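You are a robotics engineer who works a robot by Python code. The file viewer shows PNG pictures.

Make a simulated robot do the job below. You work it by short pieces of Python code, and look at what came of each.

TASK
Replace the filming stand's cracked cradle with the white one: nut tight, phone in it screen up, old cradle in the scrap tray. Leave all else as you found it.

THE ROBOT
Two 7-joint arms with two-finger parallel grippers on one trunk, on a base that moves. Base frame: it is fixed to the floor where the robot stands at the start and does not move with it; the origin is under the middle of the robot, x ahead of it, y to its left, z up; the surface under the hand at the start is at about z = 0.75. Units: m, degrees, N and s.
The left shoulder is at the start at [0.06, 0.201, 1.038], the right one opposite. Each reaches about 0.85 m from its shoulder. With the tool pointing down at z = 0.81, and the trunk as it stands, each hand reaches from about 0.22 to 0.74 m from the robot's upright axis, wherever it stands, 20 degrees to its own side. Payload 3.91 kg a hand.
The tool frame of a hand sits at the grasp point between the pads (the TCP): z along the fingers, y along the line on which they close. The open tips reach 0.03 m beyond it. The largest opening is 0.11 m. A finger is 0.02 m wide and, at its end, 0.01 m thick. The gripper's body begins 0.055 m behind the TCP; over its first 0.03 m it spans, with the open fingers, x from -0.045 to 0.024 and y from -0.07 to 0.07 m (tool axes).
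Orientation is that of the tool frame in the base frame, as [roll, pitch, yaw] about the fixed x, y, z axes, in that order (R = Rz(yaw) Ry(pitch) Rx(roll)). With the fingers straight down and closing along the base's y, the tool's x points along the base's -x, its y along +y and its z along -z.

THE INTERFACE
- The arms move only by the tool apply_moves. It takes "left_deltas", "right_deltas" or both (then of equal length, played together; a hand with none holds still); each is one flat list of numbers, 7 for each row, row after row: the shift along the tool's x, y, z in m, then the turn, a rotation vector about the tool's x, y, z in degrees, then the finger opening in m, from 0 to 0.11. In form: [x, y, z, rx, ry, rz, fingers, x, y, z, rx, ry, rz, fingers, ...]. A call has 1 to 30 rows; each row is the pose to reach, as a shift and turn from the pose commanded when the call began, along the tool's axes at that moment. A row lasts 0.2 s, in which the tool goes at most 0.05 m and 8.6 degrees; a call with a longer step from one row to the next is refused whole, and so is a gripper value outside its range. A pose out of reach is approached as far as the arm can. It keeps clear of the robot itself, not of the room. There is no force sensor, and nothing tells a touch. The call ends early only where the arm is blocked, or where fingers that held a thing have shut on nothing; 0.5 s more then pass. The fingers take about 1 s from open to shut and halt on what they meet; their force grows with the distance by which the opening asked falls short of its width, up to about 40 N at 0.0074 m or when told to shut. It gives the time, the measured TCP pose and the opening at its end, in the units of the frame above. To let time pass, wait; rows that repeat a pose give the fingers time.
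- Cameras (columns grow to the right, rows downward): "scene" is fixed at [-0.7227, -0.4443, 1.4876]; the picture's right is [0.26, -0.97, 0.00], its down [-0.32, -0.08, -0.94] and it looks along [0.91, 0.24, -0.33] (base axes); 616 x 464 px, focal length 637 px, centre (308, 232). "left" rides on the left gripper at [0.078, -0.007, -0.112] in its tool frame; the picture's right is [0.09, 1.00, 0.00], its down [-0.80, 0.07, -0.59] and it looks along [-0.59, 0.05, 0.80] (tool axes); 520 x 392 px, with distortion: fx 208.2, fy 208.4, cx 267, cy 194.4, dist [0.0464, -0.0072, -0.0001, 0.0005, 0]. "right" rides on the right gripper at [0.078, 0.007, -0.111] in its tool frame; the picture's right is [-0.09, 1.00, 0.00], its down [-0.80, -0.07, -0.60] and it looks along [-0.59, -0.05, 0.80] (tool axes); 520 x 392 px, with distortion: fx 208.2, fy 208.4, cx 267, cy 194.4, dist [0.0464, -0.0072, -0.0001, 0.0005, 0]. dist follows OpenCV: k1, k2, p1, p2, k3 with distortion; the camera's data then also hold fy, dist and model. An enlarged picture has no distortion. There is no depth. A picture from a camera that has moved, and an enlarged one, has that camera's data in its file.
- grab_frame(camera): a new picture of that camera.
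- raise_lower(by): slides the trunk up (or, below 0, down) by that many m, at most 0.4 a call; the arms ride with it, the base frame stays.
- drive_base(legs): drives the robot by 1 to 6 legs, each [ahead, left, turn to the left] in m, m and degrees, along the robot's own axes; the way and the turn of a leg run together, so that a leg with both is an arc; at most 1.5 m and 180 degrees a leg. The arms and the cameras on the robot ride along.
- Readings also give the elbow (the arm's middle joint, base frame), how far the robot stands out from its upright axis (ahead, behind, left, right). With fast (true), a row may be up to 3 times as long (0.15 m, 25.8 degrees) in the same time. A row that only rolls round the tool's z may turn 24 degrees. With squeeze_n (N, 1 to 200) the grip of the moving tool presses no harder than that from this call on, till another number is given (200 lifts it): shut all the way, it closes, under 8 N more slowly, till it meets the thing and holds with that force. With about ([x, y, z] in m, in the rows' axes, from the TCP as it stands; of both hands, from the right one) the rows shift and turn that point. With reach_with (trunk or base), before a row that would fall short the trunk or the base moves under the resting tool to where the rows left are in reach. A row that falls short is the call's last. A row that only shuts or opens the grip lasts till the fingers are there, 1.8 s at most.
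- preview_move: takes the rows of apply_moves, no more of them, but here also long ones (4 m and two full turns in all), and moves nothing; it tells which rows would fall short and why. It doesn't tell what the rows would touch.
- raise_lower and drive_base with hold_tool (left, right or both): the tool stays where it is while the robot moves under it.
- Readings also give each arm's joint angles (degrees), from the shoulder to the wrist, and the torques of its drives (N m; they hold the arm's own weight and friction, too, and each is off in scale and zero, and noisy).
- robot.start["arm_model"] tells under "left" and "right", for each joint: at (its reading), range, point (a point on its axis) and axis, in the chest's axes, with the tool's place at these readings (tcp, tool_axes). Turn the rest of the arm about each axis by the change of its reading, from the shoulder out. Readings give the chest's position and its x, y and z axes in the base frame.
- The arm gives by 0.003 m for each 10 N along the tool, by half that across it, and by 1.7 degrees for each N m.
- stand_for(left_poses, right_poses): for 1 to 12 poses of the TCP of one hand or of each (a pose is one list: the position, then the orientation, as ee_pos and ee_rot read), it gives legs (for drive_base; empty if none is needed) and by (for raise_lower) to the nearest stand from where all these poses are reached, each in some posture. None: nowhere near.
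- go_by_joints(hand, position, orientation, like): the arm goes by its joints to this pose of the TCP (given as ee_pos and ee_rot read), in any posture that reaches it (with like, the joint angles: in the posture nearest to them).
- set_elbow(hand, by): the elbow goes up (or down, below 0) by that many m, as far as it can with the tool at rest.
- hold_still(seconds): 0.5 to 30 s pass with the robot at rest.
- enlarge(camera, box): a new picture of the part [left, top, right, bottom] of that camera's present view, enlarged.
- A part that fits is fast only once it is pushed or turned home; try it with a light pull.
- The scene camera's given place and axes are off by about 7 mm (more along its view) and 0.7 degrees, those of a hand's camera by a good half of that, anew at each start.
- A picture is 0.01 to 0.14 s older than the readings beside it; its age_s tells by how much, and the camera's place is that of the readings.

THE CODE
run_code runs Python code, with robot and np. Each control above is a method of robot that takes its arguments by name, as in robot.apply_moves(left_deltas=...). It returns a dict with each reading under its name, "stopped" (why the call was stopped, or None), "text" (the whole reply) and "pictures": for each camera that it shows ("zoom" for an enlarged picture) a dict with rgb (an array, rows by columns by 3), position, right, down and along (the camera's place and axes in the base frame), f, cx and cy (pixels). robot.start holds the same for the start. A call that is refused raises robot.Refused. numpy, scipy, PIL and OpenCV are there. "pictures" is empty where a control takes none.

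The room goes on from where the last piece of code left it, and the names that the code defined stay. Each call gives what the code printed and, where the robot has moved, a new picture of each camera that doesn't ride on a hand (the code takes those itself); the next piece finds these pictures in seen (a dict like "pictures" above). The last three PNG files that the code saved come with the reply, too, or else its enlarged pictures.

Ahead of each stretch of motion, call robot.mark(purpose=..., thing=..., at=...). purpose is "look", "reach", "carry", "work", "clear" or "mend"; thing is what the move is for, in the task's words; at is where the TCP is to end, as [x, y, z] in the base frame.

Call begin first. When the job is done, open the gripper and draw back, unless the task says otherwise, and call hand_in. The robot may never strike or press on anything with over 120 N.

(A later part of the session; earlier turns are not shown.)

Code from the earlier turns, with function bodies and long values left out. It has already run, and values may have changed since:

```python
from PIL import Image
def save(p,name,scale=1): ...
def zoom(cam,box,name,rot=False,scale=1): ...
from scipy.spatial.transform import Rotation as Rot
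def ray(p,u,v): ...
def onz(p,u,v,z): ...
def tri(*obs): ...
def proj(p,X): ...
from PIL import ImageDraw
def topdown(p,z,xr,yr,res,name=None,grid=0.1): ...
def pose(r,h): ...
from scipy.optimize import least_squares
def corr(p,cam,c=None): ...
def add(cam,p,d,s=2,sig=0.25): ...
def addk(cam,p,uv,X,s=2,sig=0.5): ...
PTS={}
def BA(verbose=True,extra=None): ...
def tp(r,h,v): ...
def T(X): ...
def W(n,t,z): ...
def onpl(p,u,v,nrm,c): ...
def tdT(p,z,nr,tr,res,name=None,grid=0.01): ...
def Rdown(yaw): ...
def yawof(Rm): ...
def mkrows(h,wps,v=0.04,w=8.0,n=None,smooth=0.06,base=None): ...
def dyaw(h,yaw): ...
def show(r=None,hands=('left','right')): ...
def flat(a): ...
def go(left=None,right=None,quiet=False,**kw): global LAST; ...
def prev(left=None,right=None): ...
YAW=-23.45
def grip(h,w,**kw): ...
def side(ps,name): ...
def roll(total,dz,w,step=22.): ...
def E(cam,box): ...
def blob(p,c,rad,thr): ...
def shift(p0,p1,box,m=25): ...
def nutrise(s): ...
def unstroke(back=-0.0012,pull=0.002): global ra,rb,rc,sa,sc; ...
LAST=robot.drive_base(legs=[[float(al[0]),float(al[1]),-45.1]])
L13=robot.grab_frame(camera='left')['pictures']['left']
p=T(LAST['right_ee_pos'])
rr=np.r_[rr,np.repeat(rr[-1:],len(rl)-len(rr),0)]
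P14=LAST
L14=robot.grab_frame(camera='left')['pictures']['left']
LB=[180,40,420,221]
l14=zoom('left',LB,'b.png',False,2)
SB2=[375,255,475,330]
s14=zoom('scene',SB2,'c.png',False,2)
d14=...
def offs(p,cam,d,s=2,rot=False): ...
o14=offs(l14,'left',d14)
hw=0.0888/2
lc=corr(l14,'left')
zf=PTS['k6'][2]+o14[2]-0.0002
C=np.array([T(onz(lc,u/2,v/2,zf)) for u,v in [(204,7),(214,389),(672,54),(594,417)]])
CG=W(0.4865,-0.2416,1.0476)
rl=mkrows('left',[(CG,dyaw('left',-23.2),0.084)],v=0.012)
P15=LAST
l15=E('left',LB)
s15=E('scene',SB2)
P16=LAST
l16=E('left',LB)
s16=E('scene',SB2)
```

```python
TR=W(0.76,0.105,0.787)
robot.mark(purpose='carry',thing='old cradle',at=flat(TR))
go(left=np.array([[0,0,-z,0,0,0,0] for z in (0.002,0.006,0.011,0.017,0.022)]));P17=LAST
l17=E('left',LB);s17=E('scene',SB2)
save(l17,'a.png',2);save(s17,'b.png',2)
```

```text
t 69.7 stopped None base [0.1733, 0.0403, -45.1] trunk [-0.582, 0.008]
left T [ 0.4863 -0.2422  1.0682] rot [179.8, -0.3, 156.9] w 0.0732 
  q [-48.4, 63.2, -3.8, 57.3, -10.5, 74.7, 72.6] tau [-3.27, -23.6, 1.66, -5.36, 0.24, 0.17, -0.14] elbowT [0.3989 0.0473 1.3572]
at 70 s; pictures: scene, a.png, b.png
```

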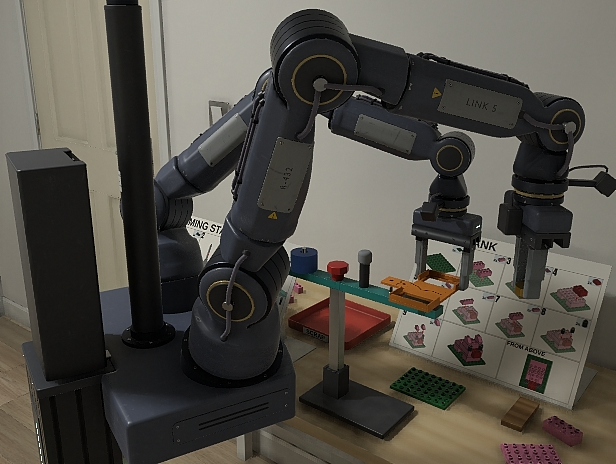

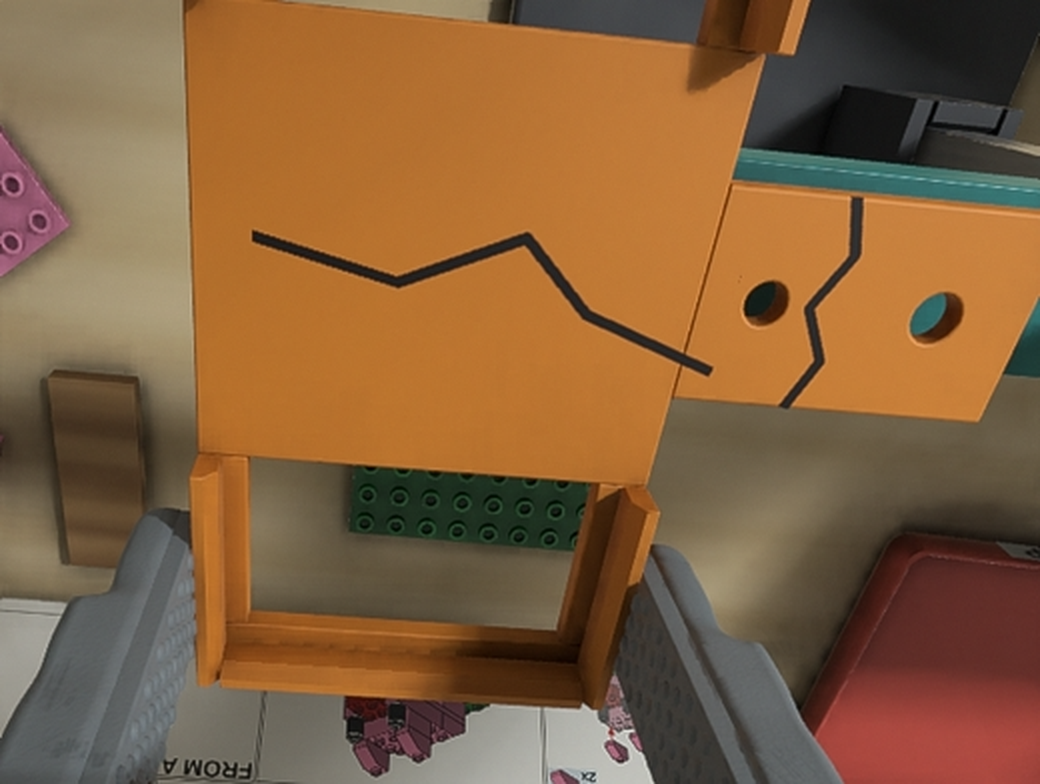

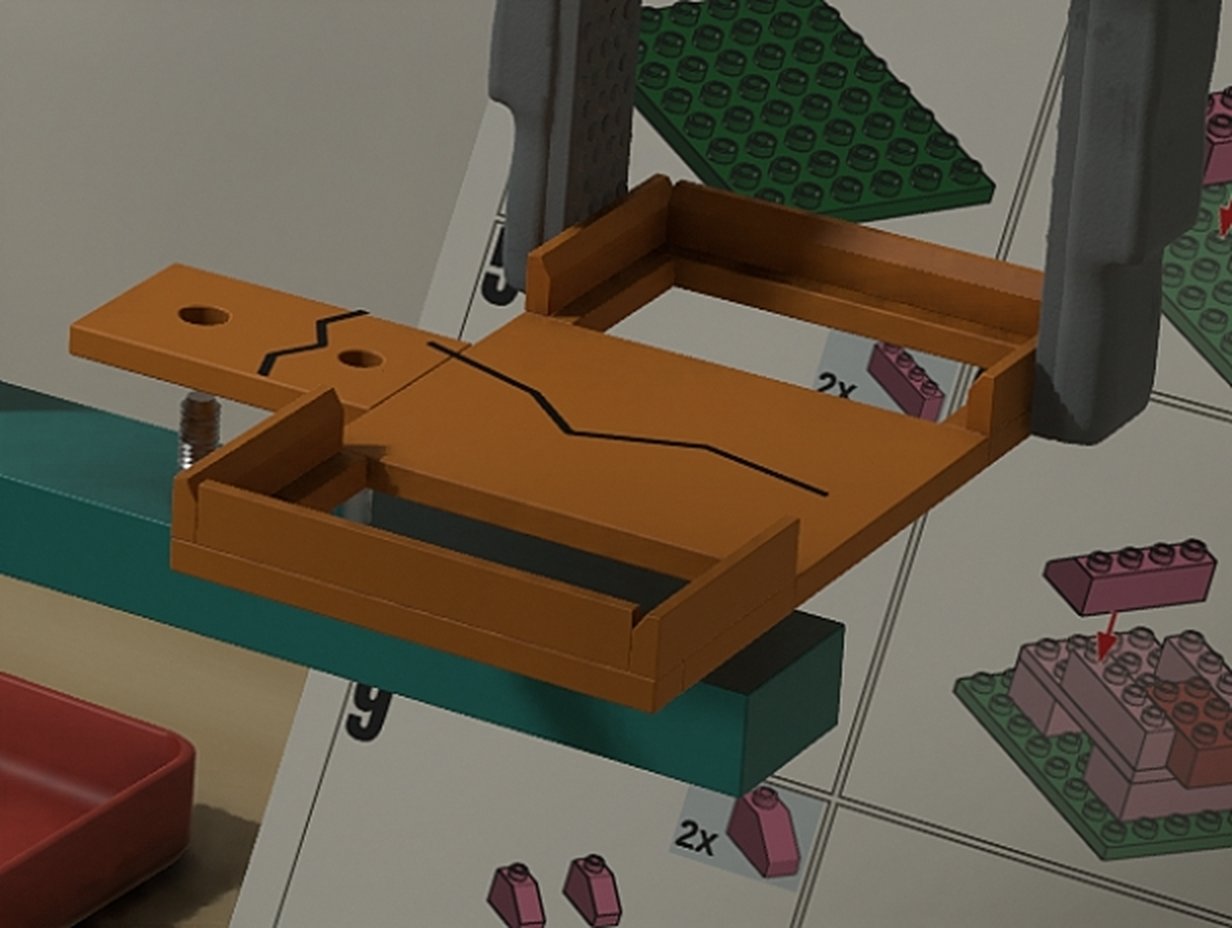

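```python
L13c=corr(L13,'left');L14c=corr(L14,'left')
for a,b in [((634,232),(765,322)),((776,203),(934,342)),((768,320),(843,458))]: 
    X,e=tri((L13c,a[0]/2,a[1]/2),(L14c,b[0]/2,b[1]/2));print(T(X),e,T(onz(L14c,b[0]/2,b[1]/2,0.776)))
dy=dyaw('left',-23.1+87)
rl=mkrows('left',[(W(0.525,-0.235,1.135),0,0),(W(0.69,0.04,1.12),dy*0.6,0),(W(0.722,0.167,1.0),dy,0),(W(0.722,0.167,0.815),dy,0)],v=0.04);rl[:,6]=0
print(len(rl));prev(rl)
robot.mark(purpose='carry',thing='old cradle',at=flat(W(0.722,0.167,0.785)))
go(rl);P18=LAST
L18=robot.grab_frame(camera='left')['pictures']['left'];save(L18,'a.png',2)
s18=zoom('scene',[275,255,405,355],'b.png',False,2)
s18b=zoom('scene',SB2,'c.png',False,2)
```

```text
[0.6132 0.036  0.7488] [0.0008 0.0008] [0.601  0.0182 0.776 ]
[0.624  0.2234 0.7655] [0.0048 0.0048] [0.6135 0.2111 0.776 ]
[0.8082 0.2161 0.7684] [0.0019 0.0019] [0.7985 0.2076 0.776 ]
22
every row is in reach
t 75.1 stopped None base [0.1733, 0.0403, -45.1] trunk [-0.582, 0.008]
left T [0.7235 0.1662 0.8159] rot [179.8, -0.3, -116.0] w 0.0732 
  q [-1.9, 62.4, -24.0, 85.8, 3.2, 30.7, 97.5] tau [-4.17, -21.5, -0.16, -3.21, 0.23, 0.13, -0.11] elbowT [0.5684 0.1977 1.2895]
at 75 s; pictures: scene, a.png, b.png, c.png
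```

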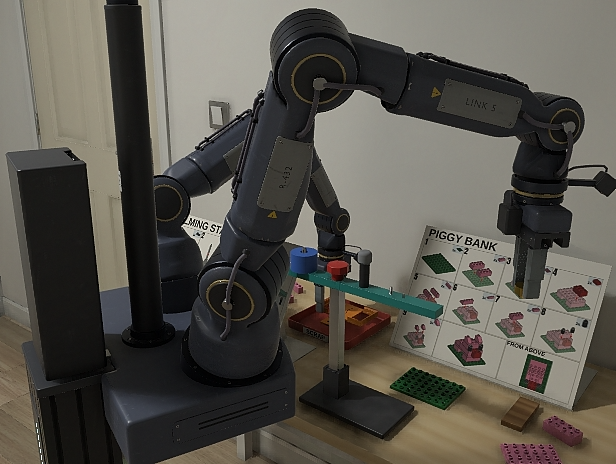

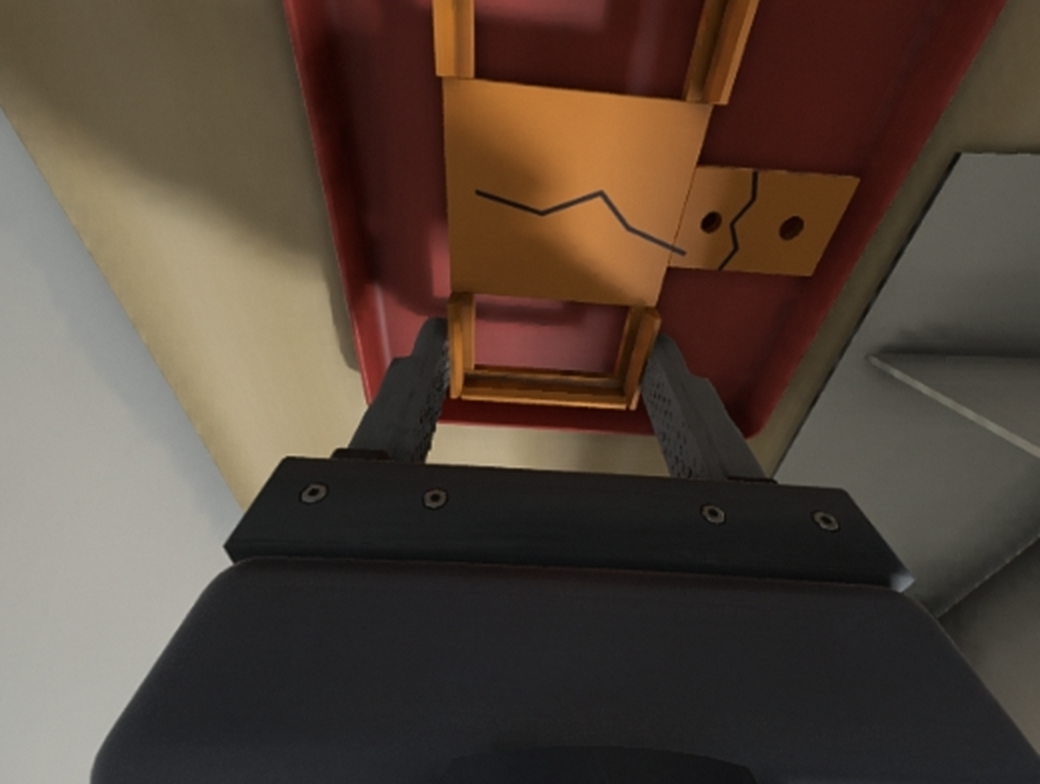

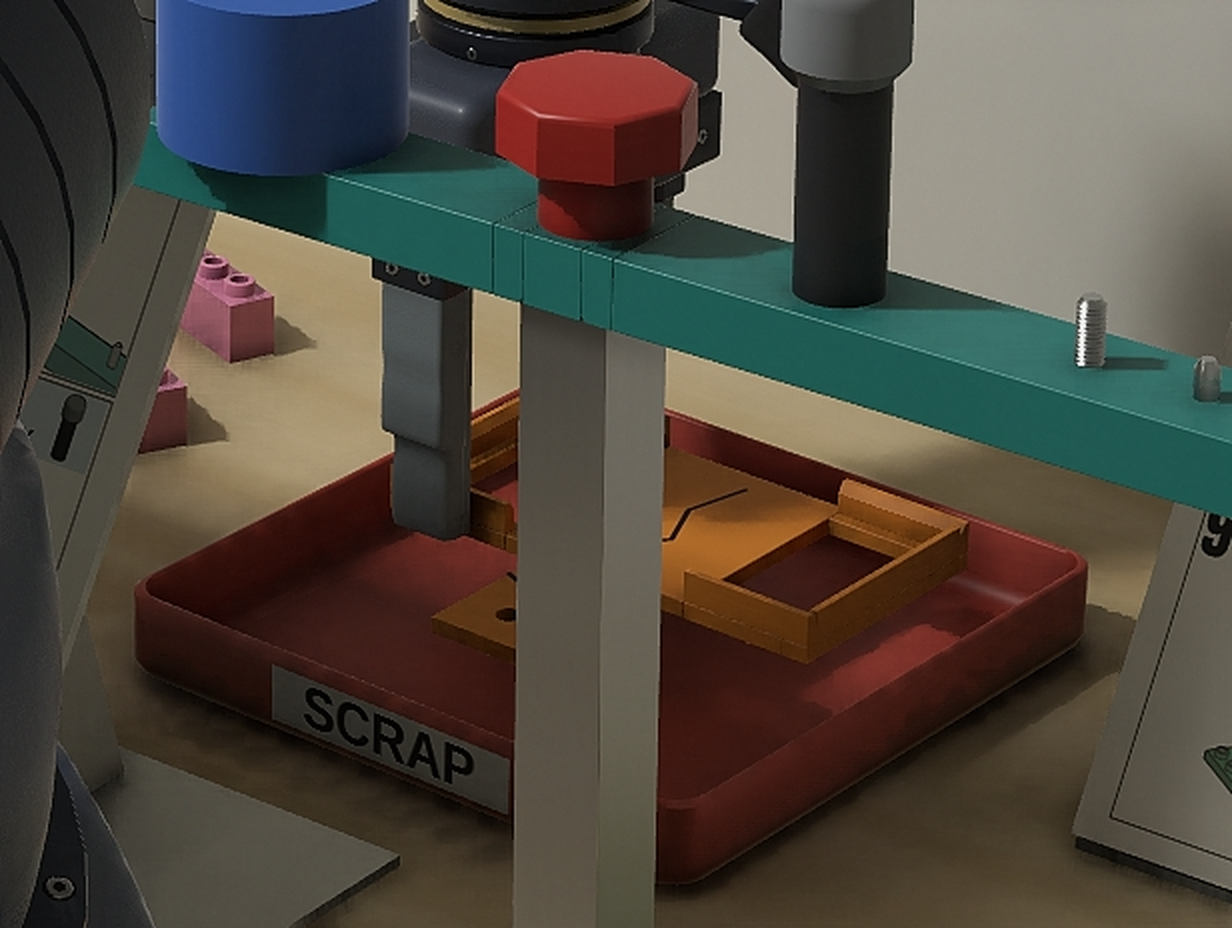

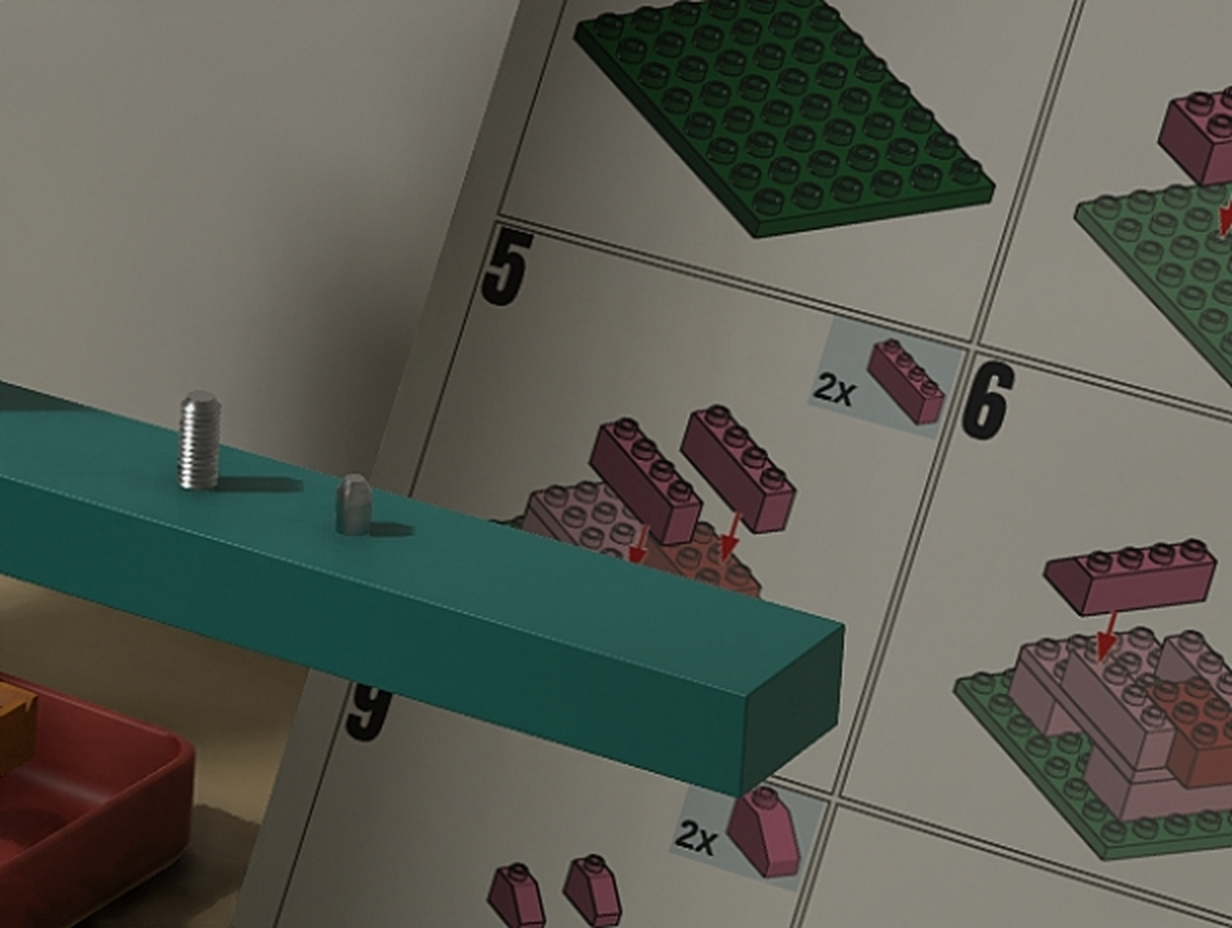

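```python
im=tdT(corr(L18,'left'),0.773,(0.57,0.85),(0.0,0.26),0.0004,None,0.02)
im2=tdT(corr(s18,'scene'),0.773,(0.57,0.85),(0.0,0.26),0.0004,None,0.02)
out=[(-.02,-.0367),(.12,-.0367),(.12,.0367),(.065,.0367),(.065,.086),(.035,.086),(.035,.0367),(-.02,.0367),(-.02,-.0367)]
for i in (im,im2):
    d=ImageDraw.Draw(i)
    q=[T(tp(LAST,'left',[x,y,0.03])) for x,y in out]
    d.line([((0.26-a[1])/0.0004,(0.85-a[0])/0.0004) for a in q],fill=(255,255,255))
Image.fromarray(np.hstack([np.array(im),np.array(im2)])).save('a.png')
```

```text
at 75 s; pictures: a.png
```

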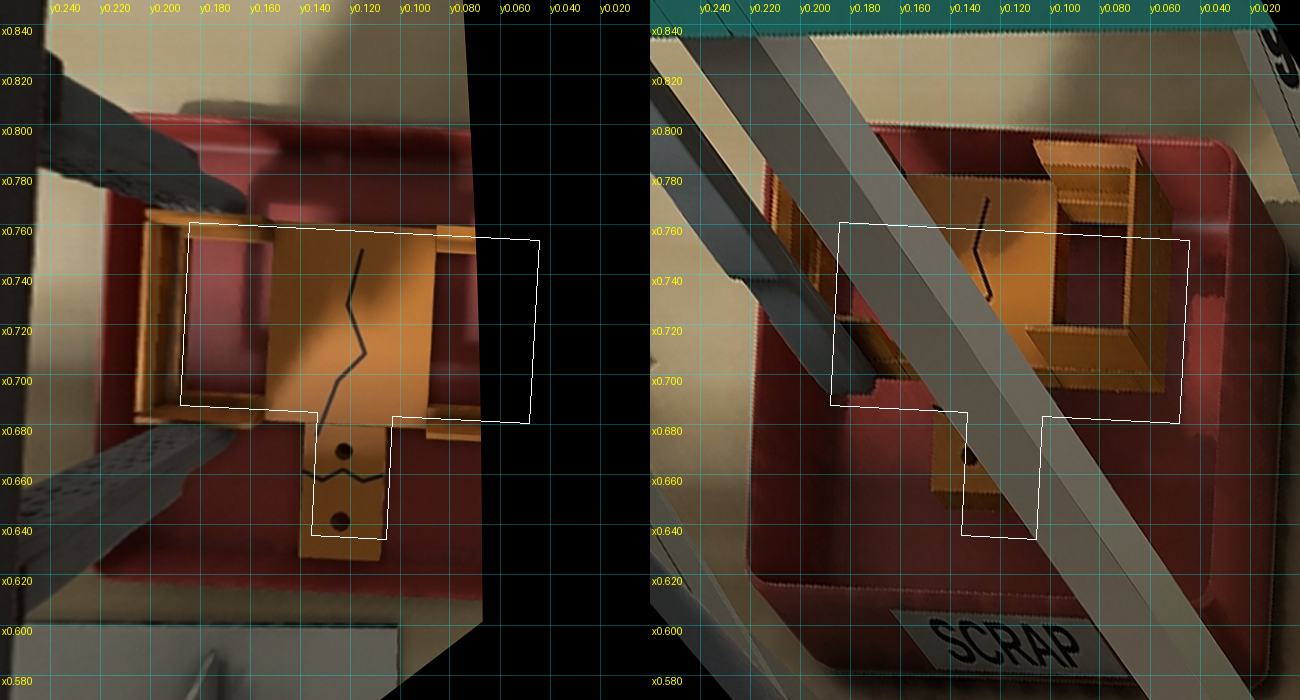

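```python
rl=mkrows('left',[(W(0.729,0.174,0.80),0,0),(W(0.729,0.174,0.7845),0,0)],v=0.011);rl[:,6]=0
go(rl);P19=LAST
l19=E('left',LB);s19=E('scene',[275,255,405,355]);side([l17,l19],'a.png');save(s19,'b.png',2)
print(shift(l17,l19,(120,100,360,200)))
```

```text
t 76.8 stopped None base [0.1733, 0.0403, -45.1] trunk [-0.582, 0.008]
left T [0.7291 0.1725 0.7843] rot [179.8, -0.3, -116.1] w 0.0732 
  q [1.0, 66.4, -23.1, 82.5, 3.6, 29.4, 96.1] tau [-3.6, -18.33, 0.26, -2.24, 0.13, -0.29, -0.12] elbowT [0.5799 0.1995 1.2629]
[-0.0616  0.0876  0.59  ]
at 77 s; pictures: scene, a.png, b.png
```

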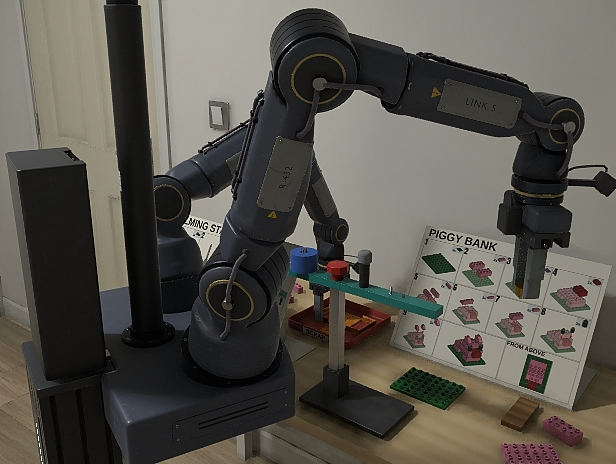

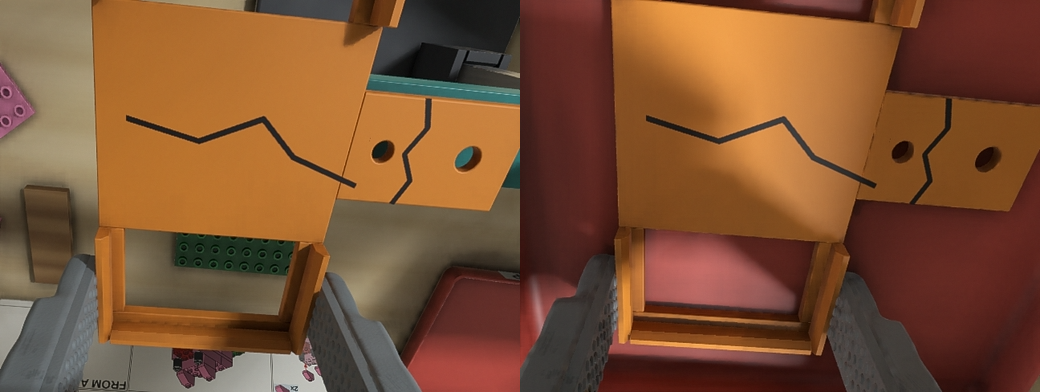

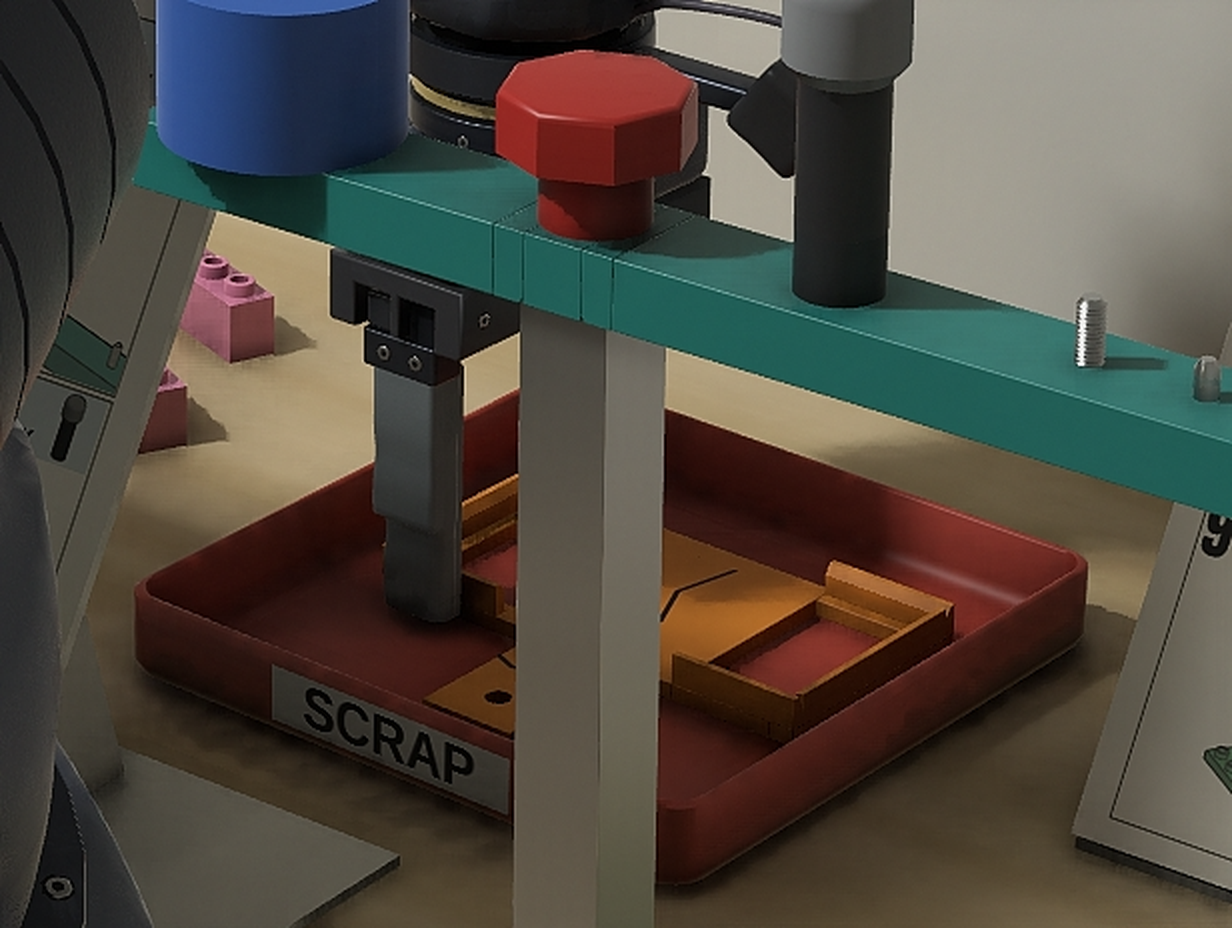

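```python
robot.mark(purpose='clear',thing='old cradle',at=flat(W(0.729,0.173,0.86)))
grip('left',0.086,quiet=True)
dy=dyaw('left',146.7)
rl=mkrows('left',[(W(0.729,0.173,0.86),0,0.086),(W(0.745,0.38,0.875),dy*0.6,0.09),(W(0.761,0.541,0.825),dy,0.09)],v=0.04)
print(len(rl));prev(rl)
robot.mark(purpose='reach',thing='white cradle',at=flat(W(0.761,0.541,0.782)))
go(rl);P20=LAST
L20=robot.grab_frame(camera='left')['pictures']['left'];save(L20,'a.png',2)
l20=zoom('left',LB,'b.png',False,2)
s20=zoom('scene',[275,255,405,355],'c.png',False,2)
```

```text
15
every row is in reach
t 81.6 stopped None base [0.1733, 0.0403, -45.1] trunk [-0.582, 0.008]
left T [0.7603 0.5403 0.8253] rot [179.8, -0.3, -33.3] w 0.089 
  q [35.4, 61.7, -37.2, 59.2, 26.3, 50.4, 127.0] tau [-3.4, -26.03, -2.0, -3.6, 0.17, 0.1, -0.15] elbowT [0.5778 0.3784 1.2307]
at 82 s; pictures: scene, a.png, b.png, c.png
```

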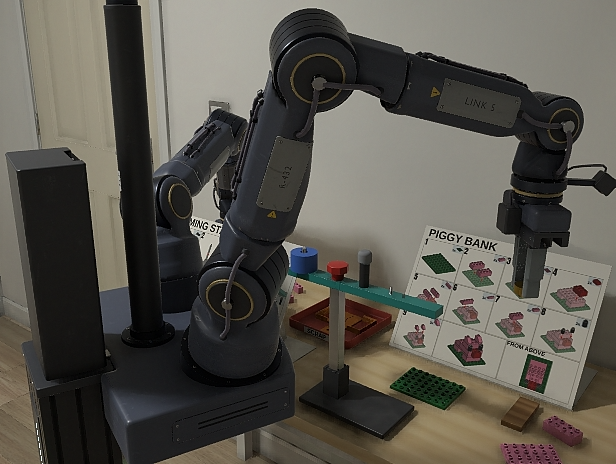

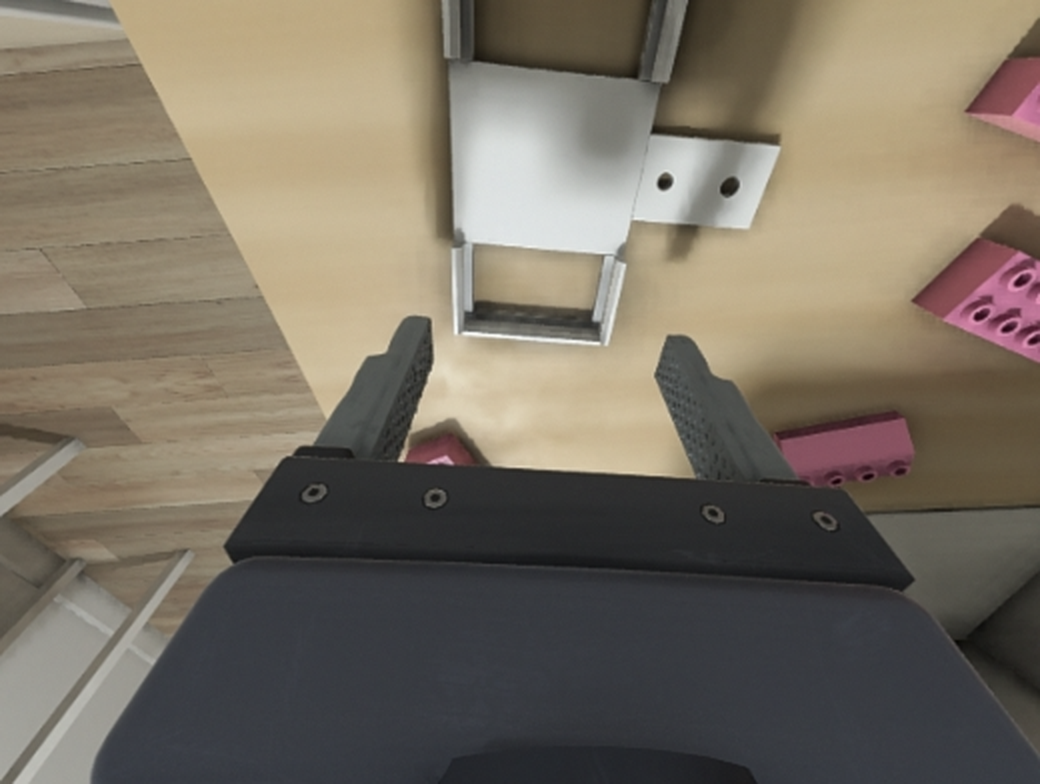

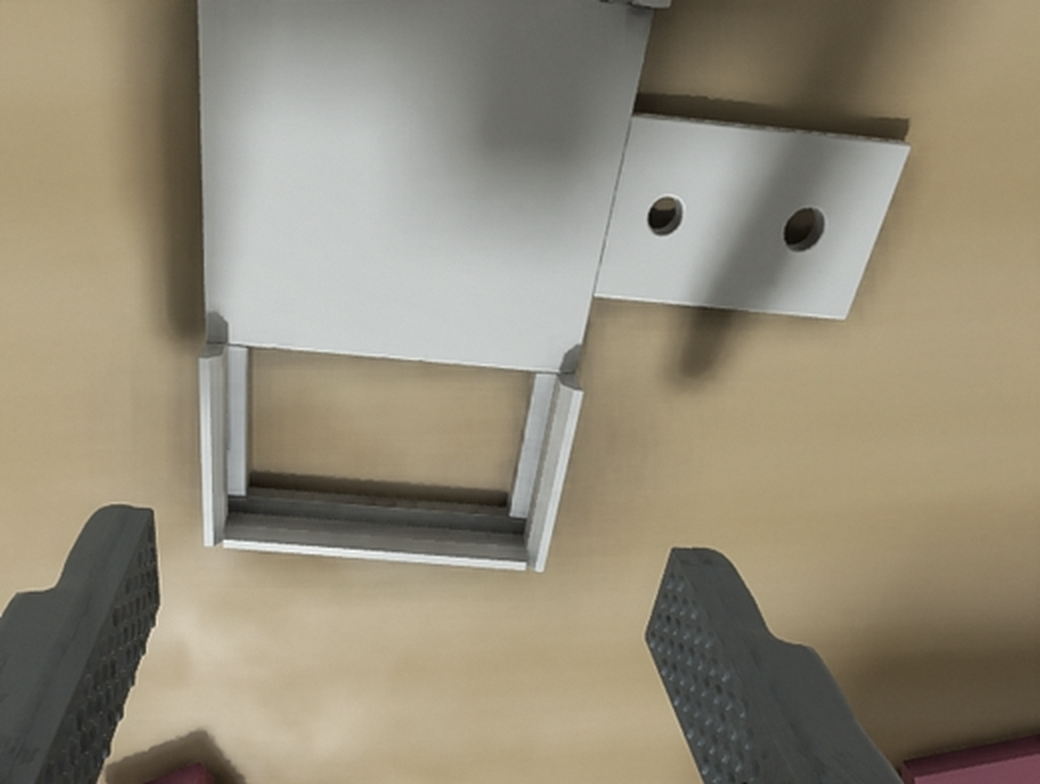

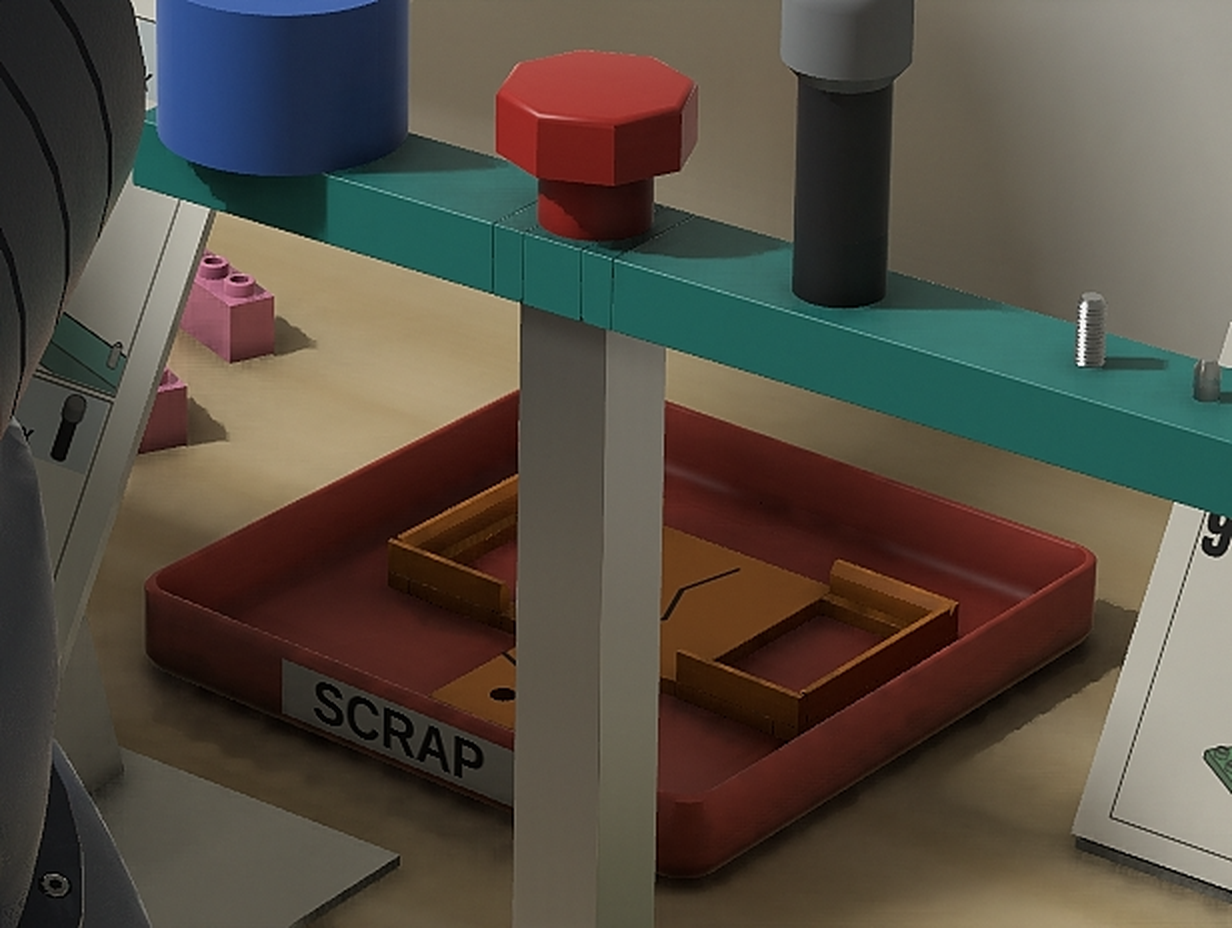

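```python
def intool(p,r,h):
    q=corr(p,h);pp,Rm=pose(r,h);q=dict(q)
    q['position']=Rm.T@(q['position']-pp)
    for k in ('right','down','along'): q[k]=Rm.T@q[k]
    return q
qs=[intool(p,r,'left') for p,r in ((l14,P14),(l15,P15),(l16,P16),(l17,P17),(l19,P19),(l20,P20))]
for q in qs: print(q['position'],q['along'],q['right'])
LT=dict(qs[0])
for k in ('position','right','down','along'): LT[k]=np.mean([q[k] for q in qs],0)
f17=dict(hs=(936,318),hp=(766,303),tfc=(980,421),tfr=(676,397),tnr=(732,183),pl=(198,452),pr=(648,484))
f20=dict(hs=(804,229),hp=(665,215.5),tfc=(846,319),tfr=(594,295),tnr=(633,115),pl=(206,343),pr=(578,373))
for zt in (0.027,0.028,0.029):
    M={k:onz(LT,u/2,v/2,zt) for k,(u,v) in f17.items()};print(zt,np.linalg.norm(M['pl']-M['pr']),np.linalg.norm(M['hs']-M['hp']))
M={k:onz(LT,u/2,v/2,0.028) for k,(u,v) in f17.items()};print(M)
def fitc(f):
    X=np.array([M[k] for k in f]);uv=np.array(list(f.values()))/2
    o=least_squares(lambda x:(proj(LT,Rot.from_rotvec([0,0,x[3]]).apply(X)+x[:3])-uv).ravel(),np.zeros(4),x_scale=0.001)
    print('tool shift mm',o.x[:3]*1000,'rz',np.degrees(o.x[3]),'rms',np.sqrt(np.mean(o.fun**2)));return o.x
x20=fitc(f20);print(T(tp(P20,'left',x20[:3])))
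```

```text
[ 0.0819 -0.0118 -0.1104] [-0.5921  0.0501  0.8042] [ 0.0828  0.9966 -0.0011]
[ 0.0833 -0.0139 -0.1104] [-0.5924  0.0492  0.8041] [ 0.0821  0.9967 -0.0006]
[ 0.0824 -0.0132 -0.1103] [-0.591   0.05    0.8051] [ 0.0834  0.9966 -0.0007]
[ 0.0813 -0.0139 -0.1115] [-0.5909  0.0489  0.8052] [ 0.0814  0.9967 -0.0009]
[ 0.0815 -0.0124 -0.1107] [-0.5931  0.0519  0.8035] [ 0.0834  0.9965 -0.0029]
[ 0.0823 -0.0129 -0.1087] [-0.5931  0.0498  0.8036] [ 0.0827  0.9966 -0.0008]
0.027 0.07260049736176691 0.025349300124784282
0.028 0.07312908386690571 0.025533862193194166
0.029 0.07365767037204451 0.025718424261604065
{'hs': array([0.0499, 0.0714, 0.028 ]), 'hp': array([0.05  , 0.0459, 0.028 ]), 'tfc': array([0.0353, 0.0852, 0.028 ]), 'tfr': array([0.0352, 0.0367, 0.028 ]), 'tnr': array([0.0648, 0.0362, 0.028 ]), 'pl': array([ 0.0201, -0.037 ,  0.028 ]), 'pr': array([0.0206, 0.0361, 0.028 ])}
tool shift mm [ 3.5878 -5.1745 42.4908] rz 0.23828083730028343 rms 0.4282426537928817
[0.7649 0.5446 0.7828]
at 82 s; pictures: none, as the robot has not moved
```

```python
def rel(d,rz=0,w0=0,w1=0,lat=(0.2,0.6,0.9,1,1,1),ver=(0.08,0.28,0.53,0.76,0.92,1)):
    return np.array([[d[0]*a,d[1]*a,d[2]*b,0,0,rz*a,w0+(w1-w0)*a] for a,b in zip(lat,ver)])
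go(left=rel([0.0036,-0.0052,0.042],0.24,0.09,0.085))
l21=E('left',LB)
grip('left',0.0,squeeze_n=25);P22=LAST
l22=E('left',LB);save(l21,'a.png',2);save(l22,'b.png',2)
```

```text
t 83.2 stopped None base [0.1733, 0.0403, -45.1] trunk [-0.582, 0.008]
left T [0.7646 0.5465 0.7826] rot [179.8, -0.2, -33.3] w 0.0859 
  q [38.6, 67.9, -36.1, 53.0, 27.3, 49.7, 127.5] tau [-3.15, -26.59, -1.52, -3.71, 0.19, -0.03, -0.21] elbowT [0.586  0.3871 1.1923]
t 84.6 stopped None base [0.1733, 0.0403, -45.1] trunk [-0.582, 0.008]
left T [0.7651 0.5455 0.7828] rot [-179.8, -0.4, -33.3] w 0.0728 
  q [38.3, 67.6, -36.1, 53.8, 27.3, 48.9, 127.3] tau [-3.08, -26.94, -1.16, -3.85, 0.23, -0.04, -0.19] elbowT [0.5862 0.3872 1.1917]
at 85 s; pictures: scene, a.png, b.png
```

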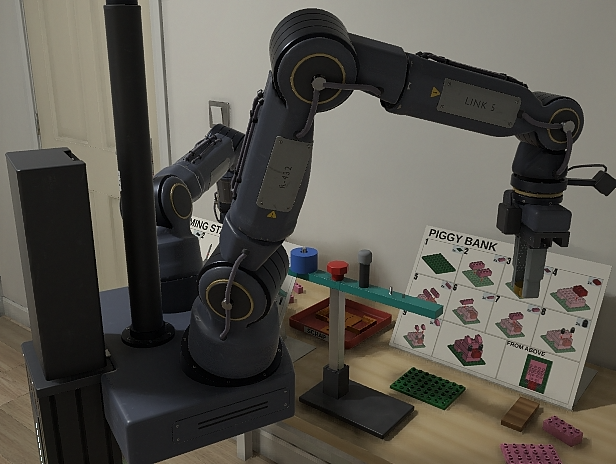

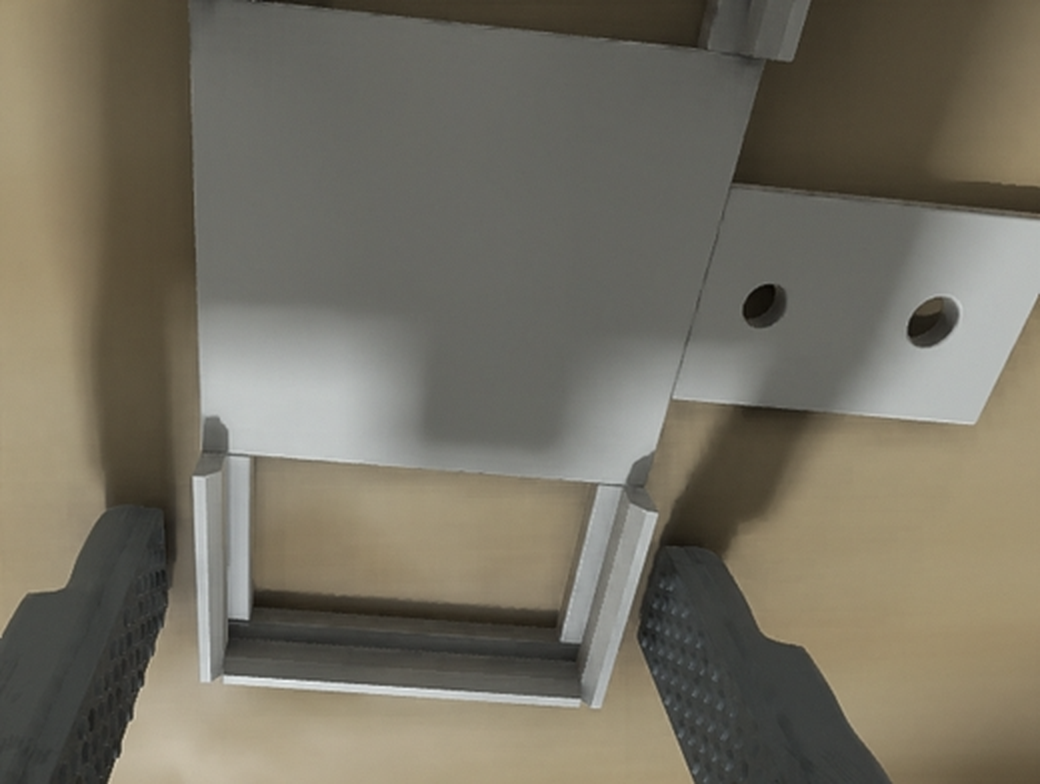

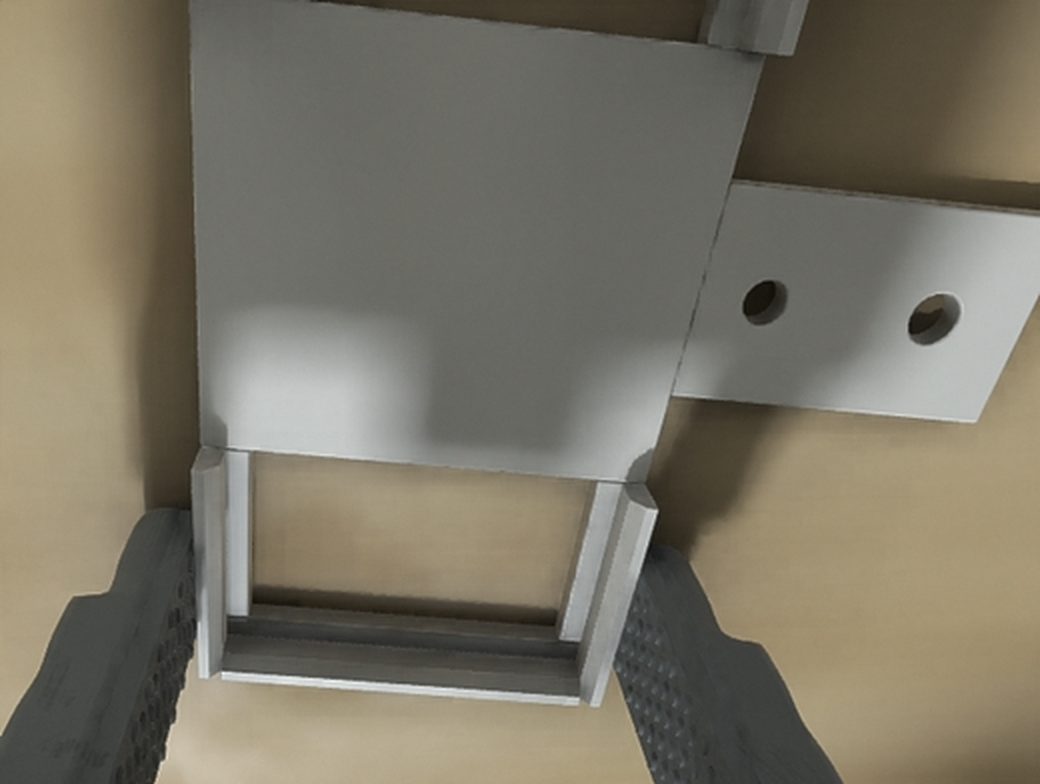

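```python
x22=fitc(dict(hs=(935,319),hp=(765,302.5),tfc=(977,422),tfr=(673,396),tnr=(731,181),pl=(202,446),pr=(648,482)))
def addtilt(rows,rx,ry):
    rows=rows.copy();n=len(rows)
    for i in range(n):
        a=(i+1)/n
        rows[i,3:6]=(Rot.from_rotvec(rows[i,3:6],degrees=True)*Rot.from_rotvec([rx*a,ry*a,0],degrees=True)).as_rotvec(degrees=True)
    return rows
R16=pose(P16,'left')[1];tl=Rot.from_matrix(Rdown(yawof(R16)).T@R16).as_rotvec(degrees=True);print(tl)
p=T(LAST['left_ee_pos'])
dy=dyaw('left',-23.1);print(dy)
rl=mkrows('left',[(W(p[0]-0.004,p[1],0.87),0,0),(W(0.715,0.30,1.08),dy*0.36,0),(W(0.66,0.0,1.14),dy*0.72,0),(W(0.525,-0.232,1.135),dy,0),(W(0.4872,-0.2416,1.095),dy,0),(W(0.4872,-0.2416,1.068),dy,0)],v=0.04);rl[:,6]=0
rl=addtilt(rl,tl[0],tl[1])
print(len(rl));prev(rl)
robot.mark(purpose='carry',thing='white cradle',at=flat(CG))
go(rl);P23=LAST
l23=E('left',LB);s23=E('scene',SB2);save(l23,'a.png',2);save(s23,'b.png',2)
L23=robot.grab_frame(camera='left')['pictures']['left'];save(L23,'c.png',2)
```

```text
tool shift mm [0.1269 0.039  1.1989] rz 0.4032890319799458 rms 0.6217873810111922
[-0.2     0.3     0.0005]
-169.8
29
every row is in reach
t 91.5 stopped None base [0.1733, 0.0403, -45.1] trunk [-0.582, 0.008]
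left T [ 0.4832 -0.2385  1.071 ] rot [-179.9, -0.5, 156.9] w 0.0728 
  q [-47.7, 62.1, -1.8, 59.0, -11.9, 74.1, 73.7] tau [-3.09, -24.33, 1.51, -5.07, 0.21, 0.0, -0.14] elbowT [0.4004 0.0541 1.3621]
at 92 s; pictures: scene, a.png, b.png, c.png
```

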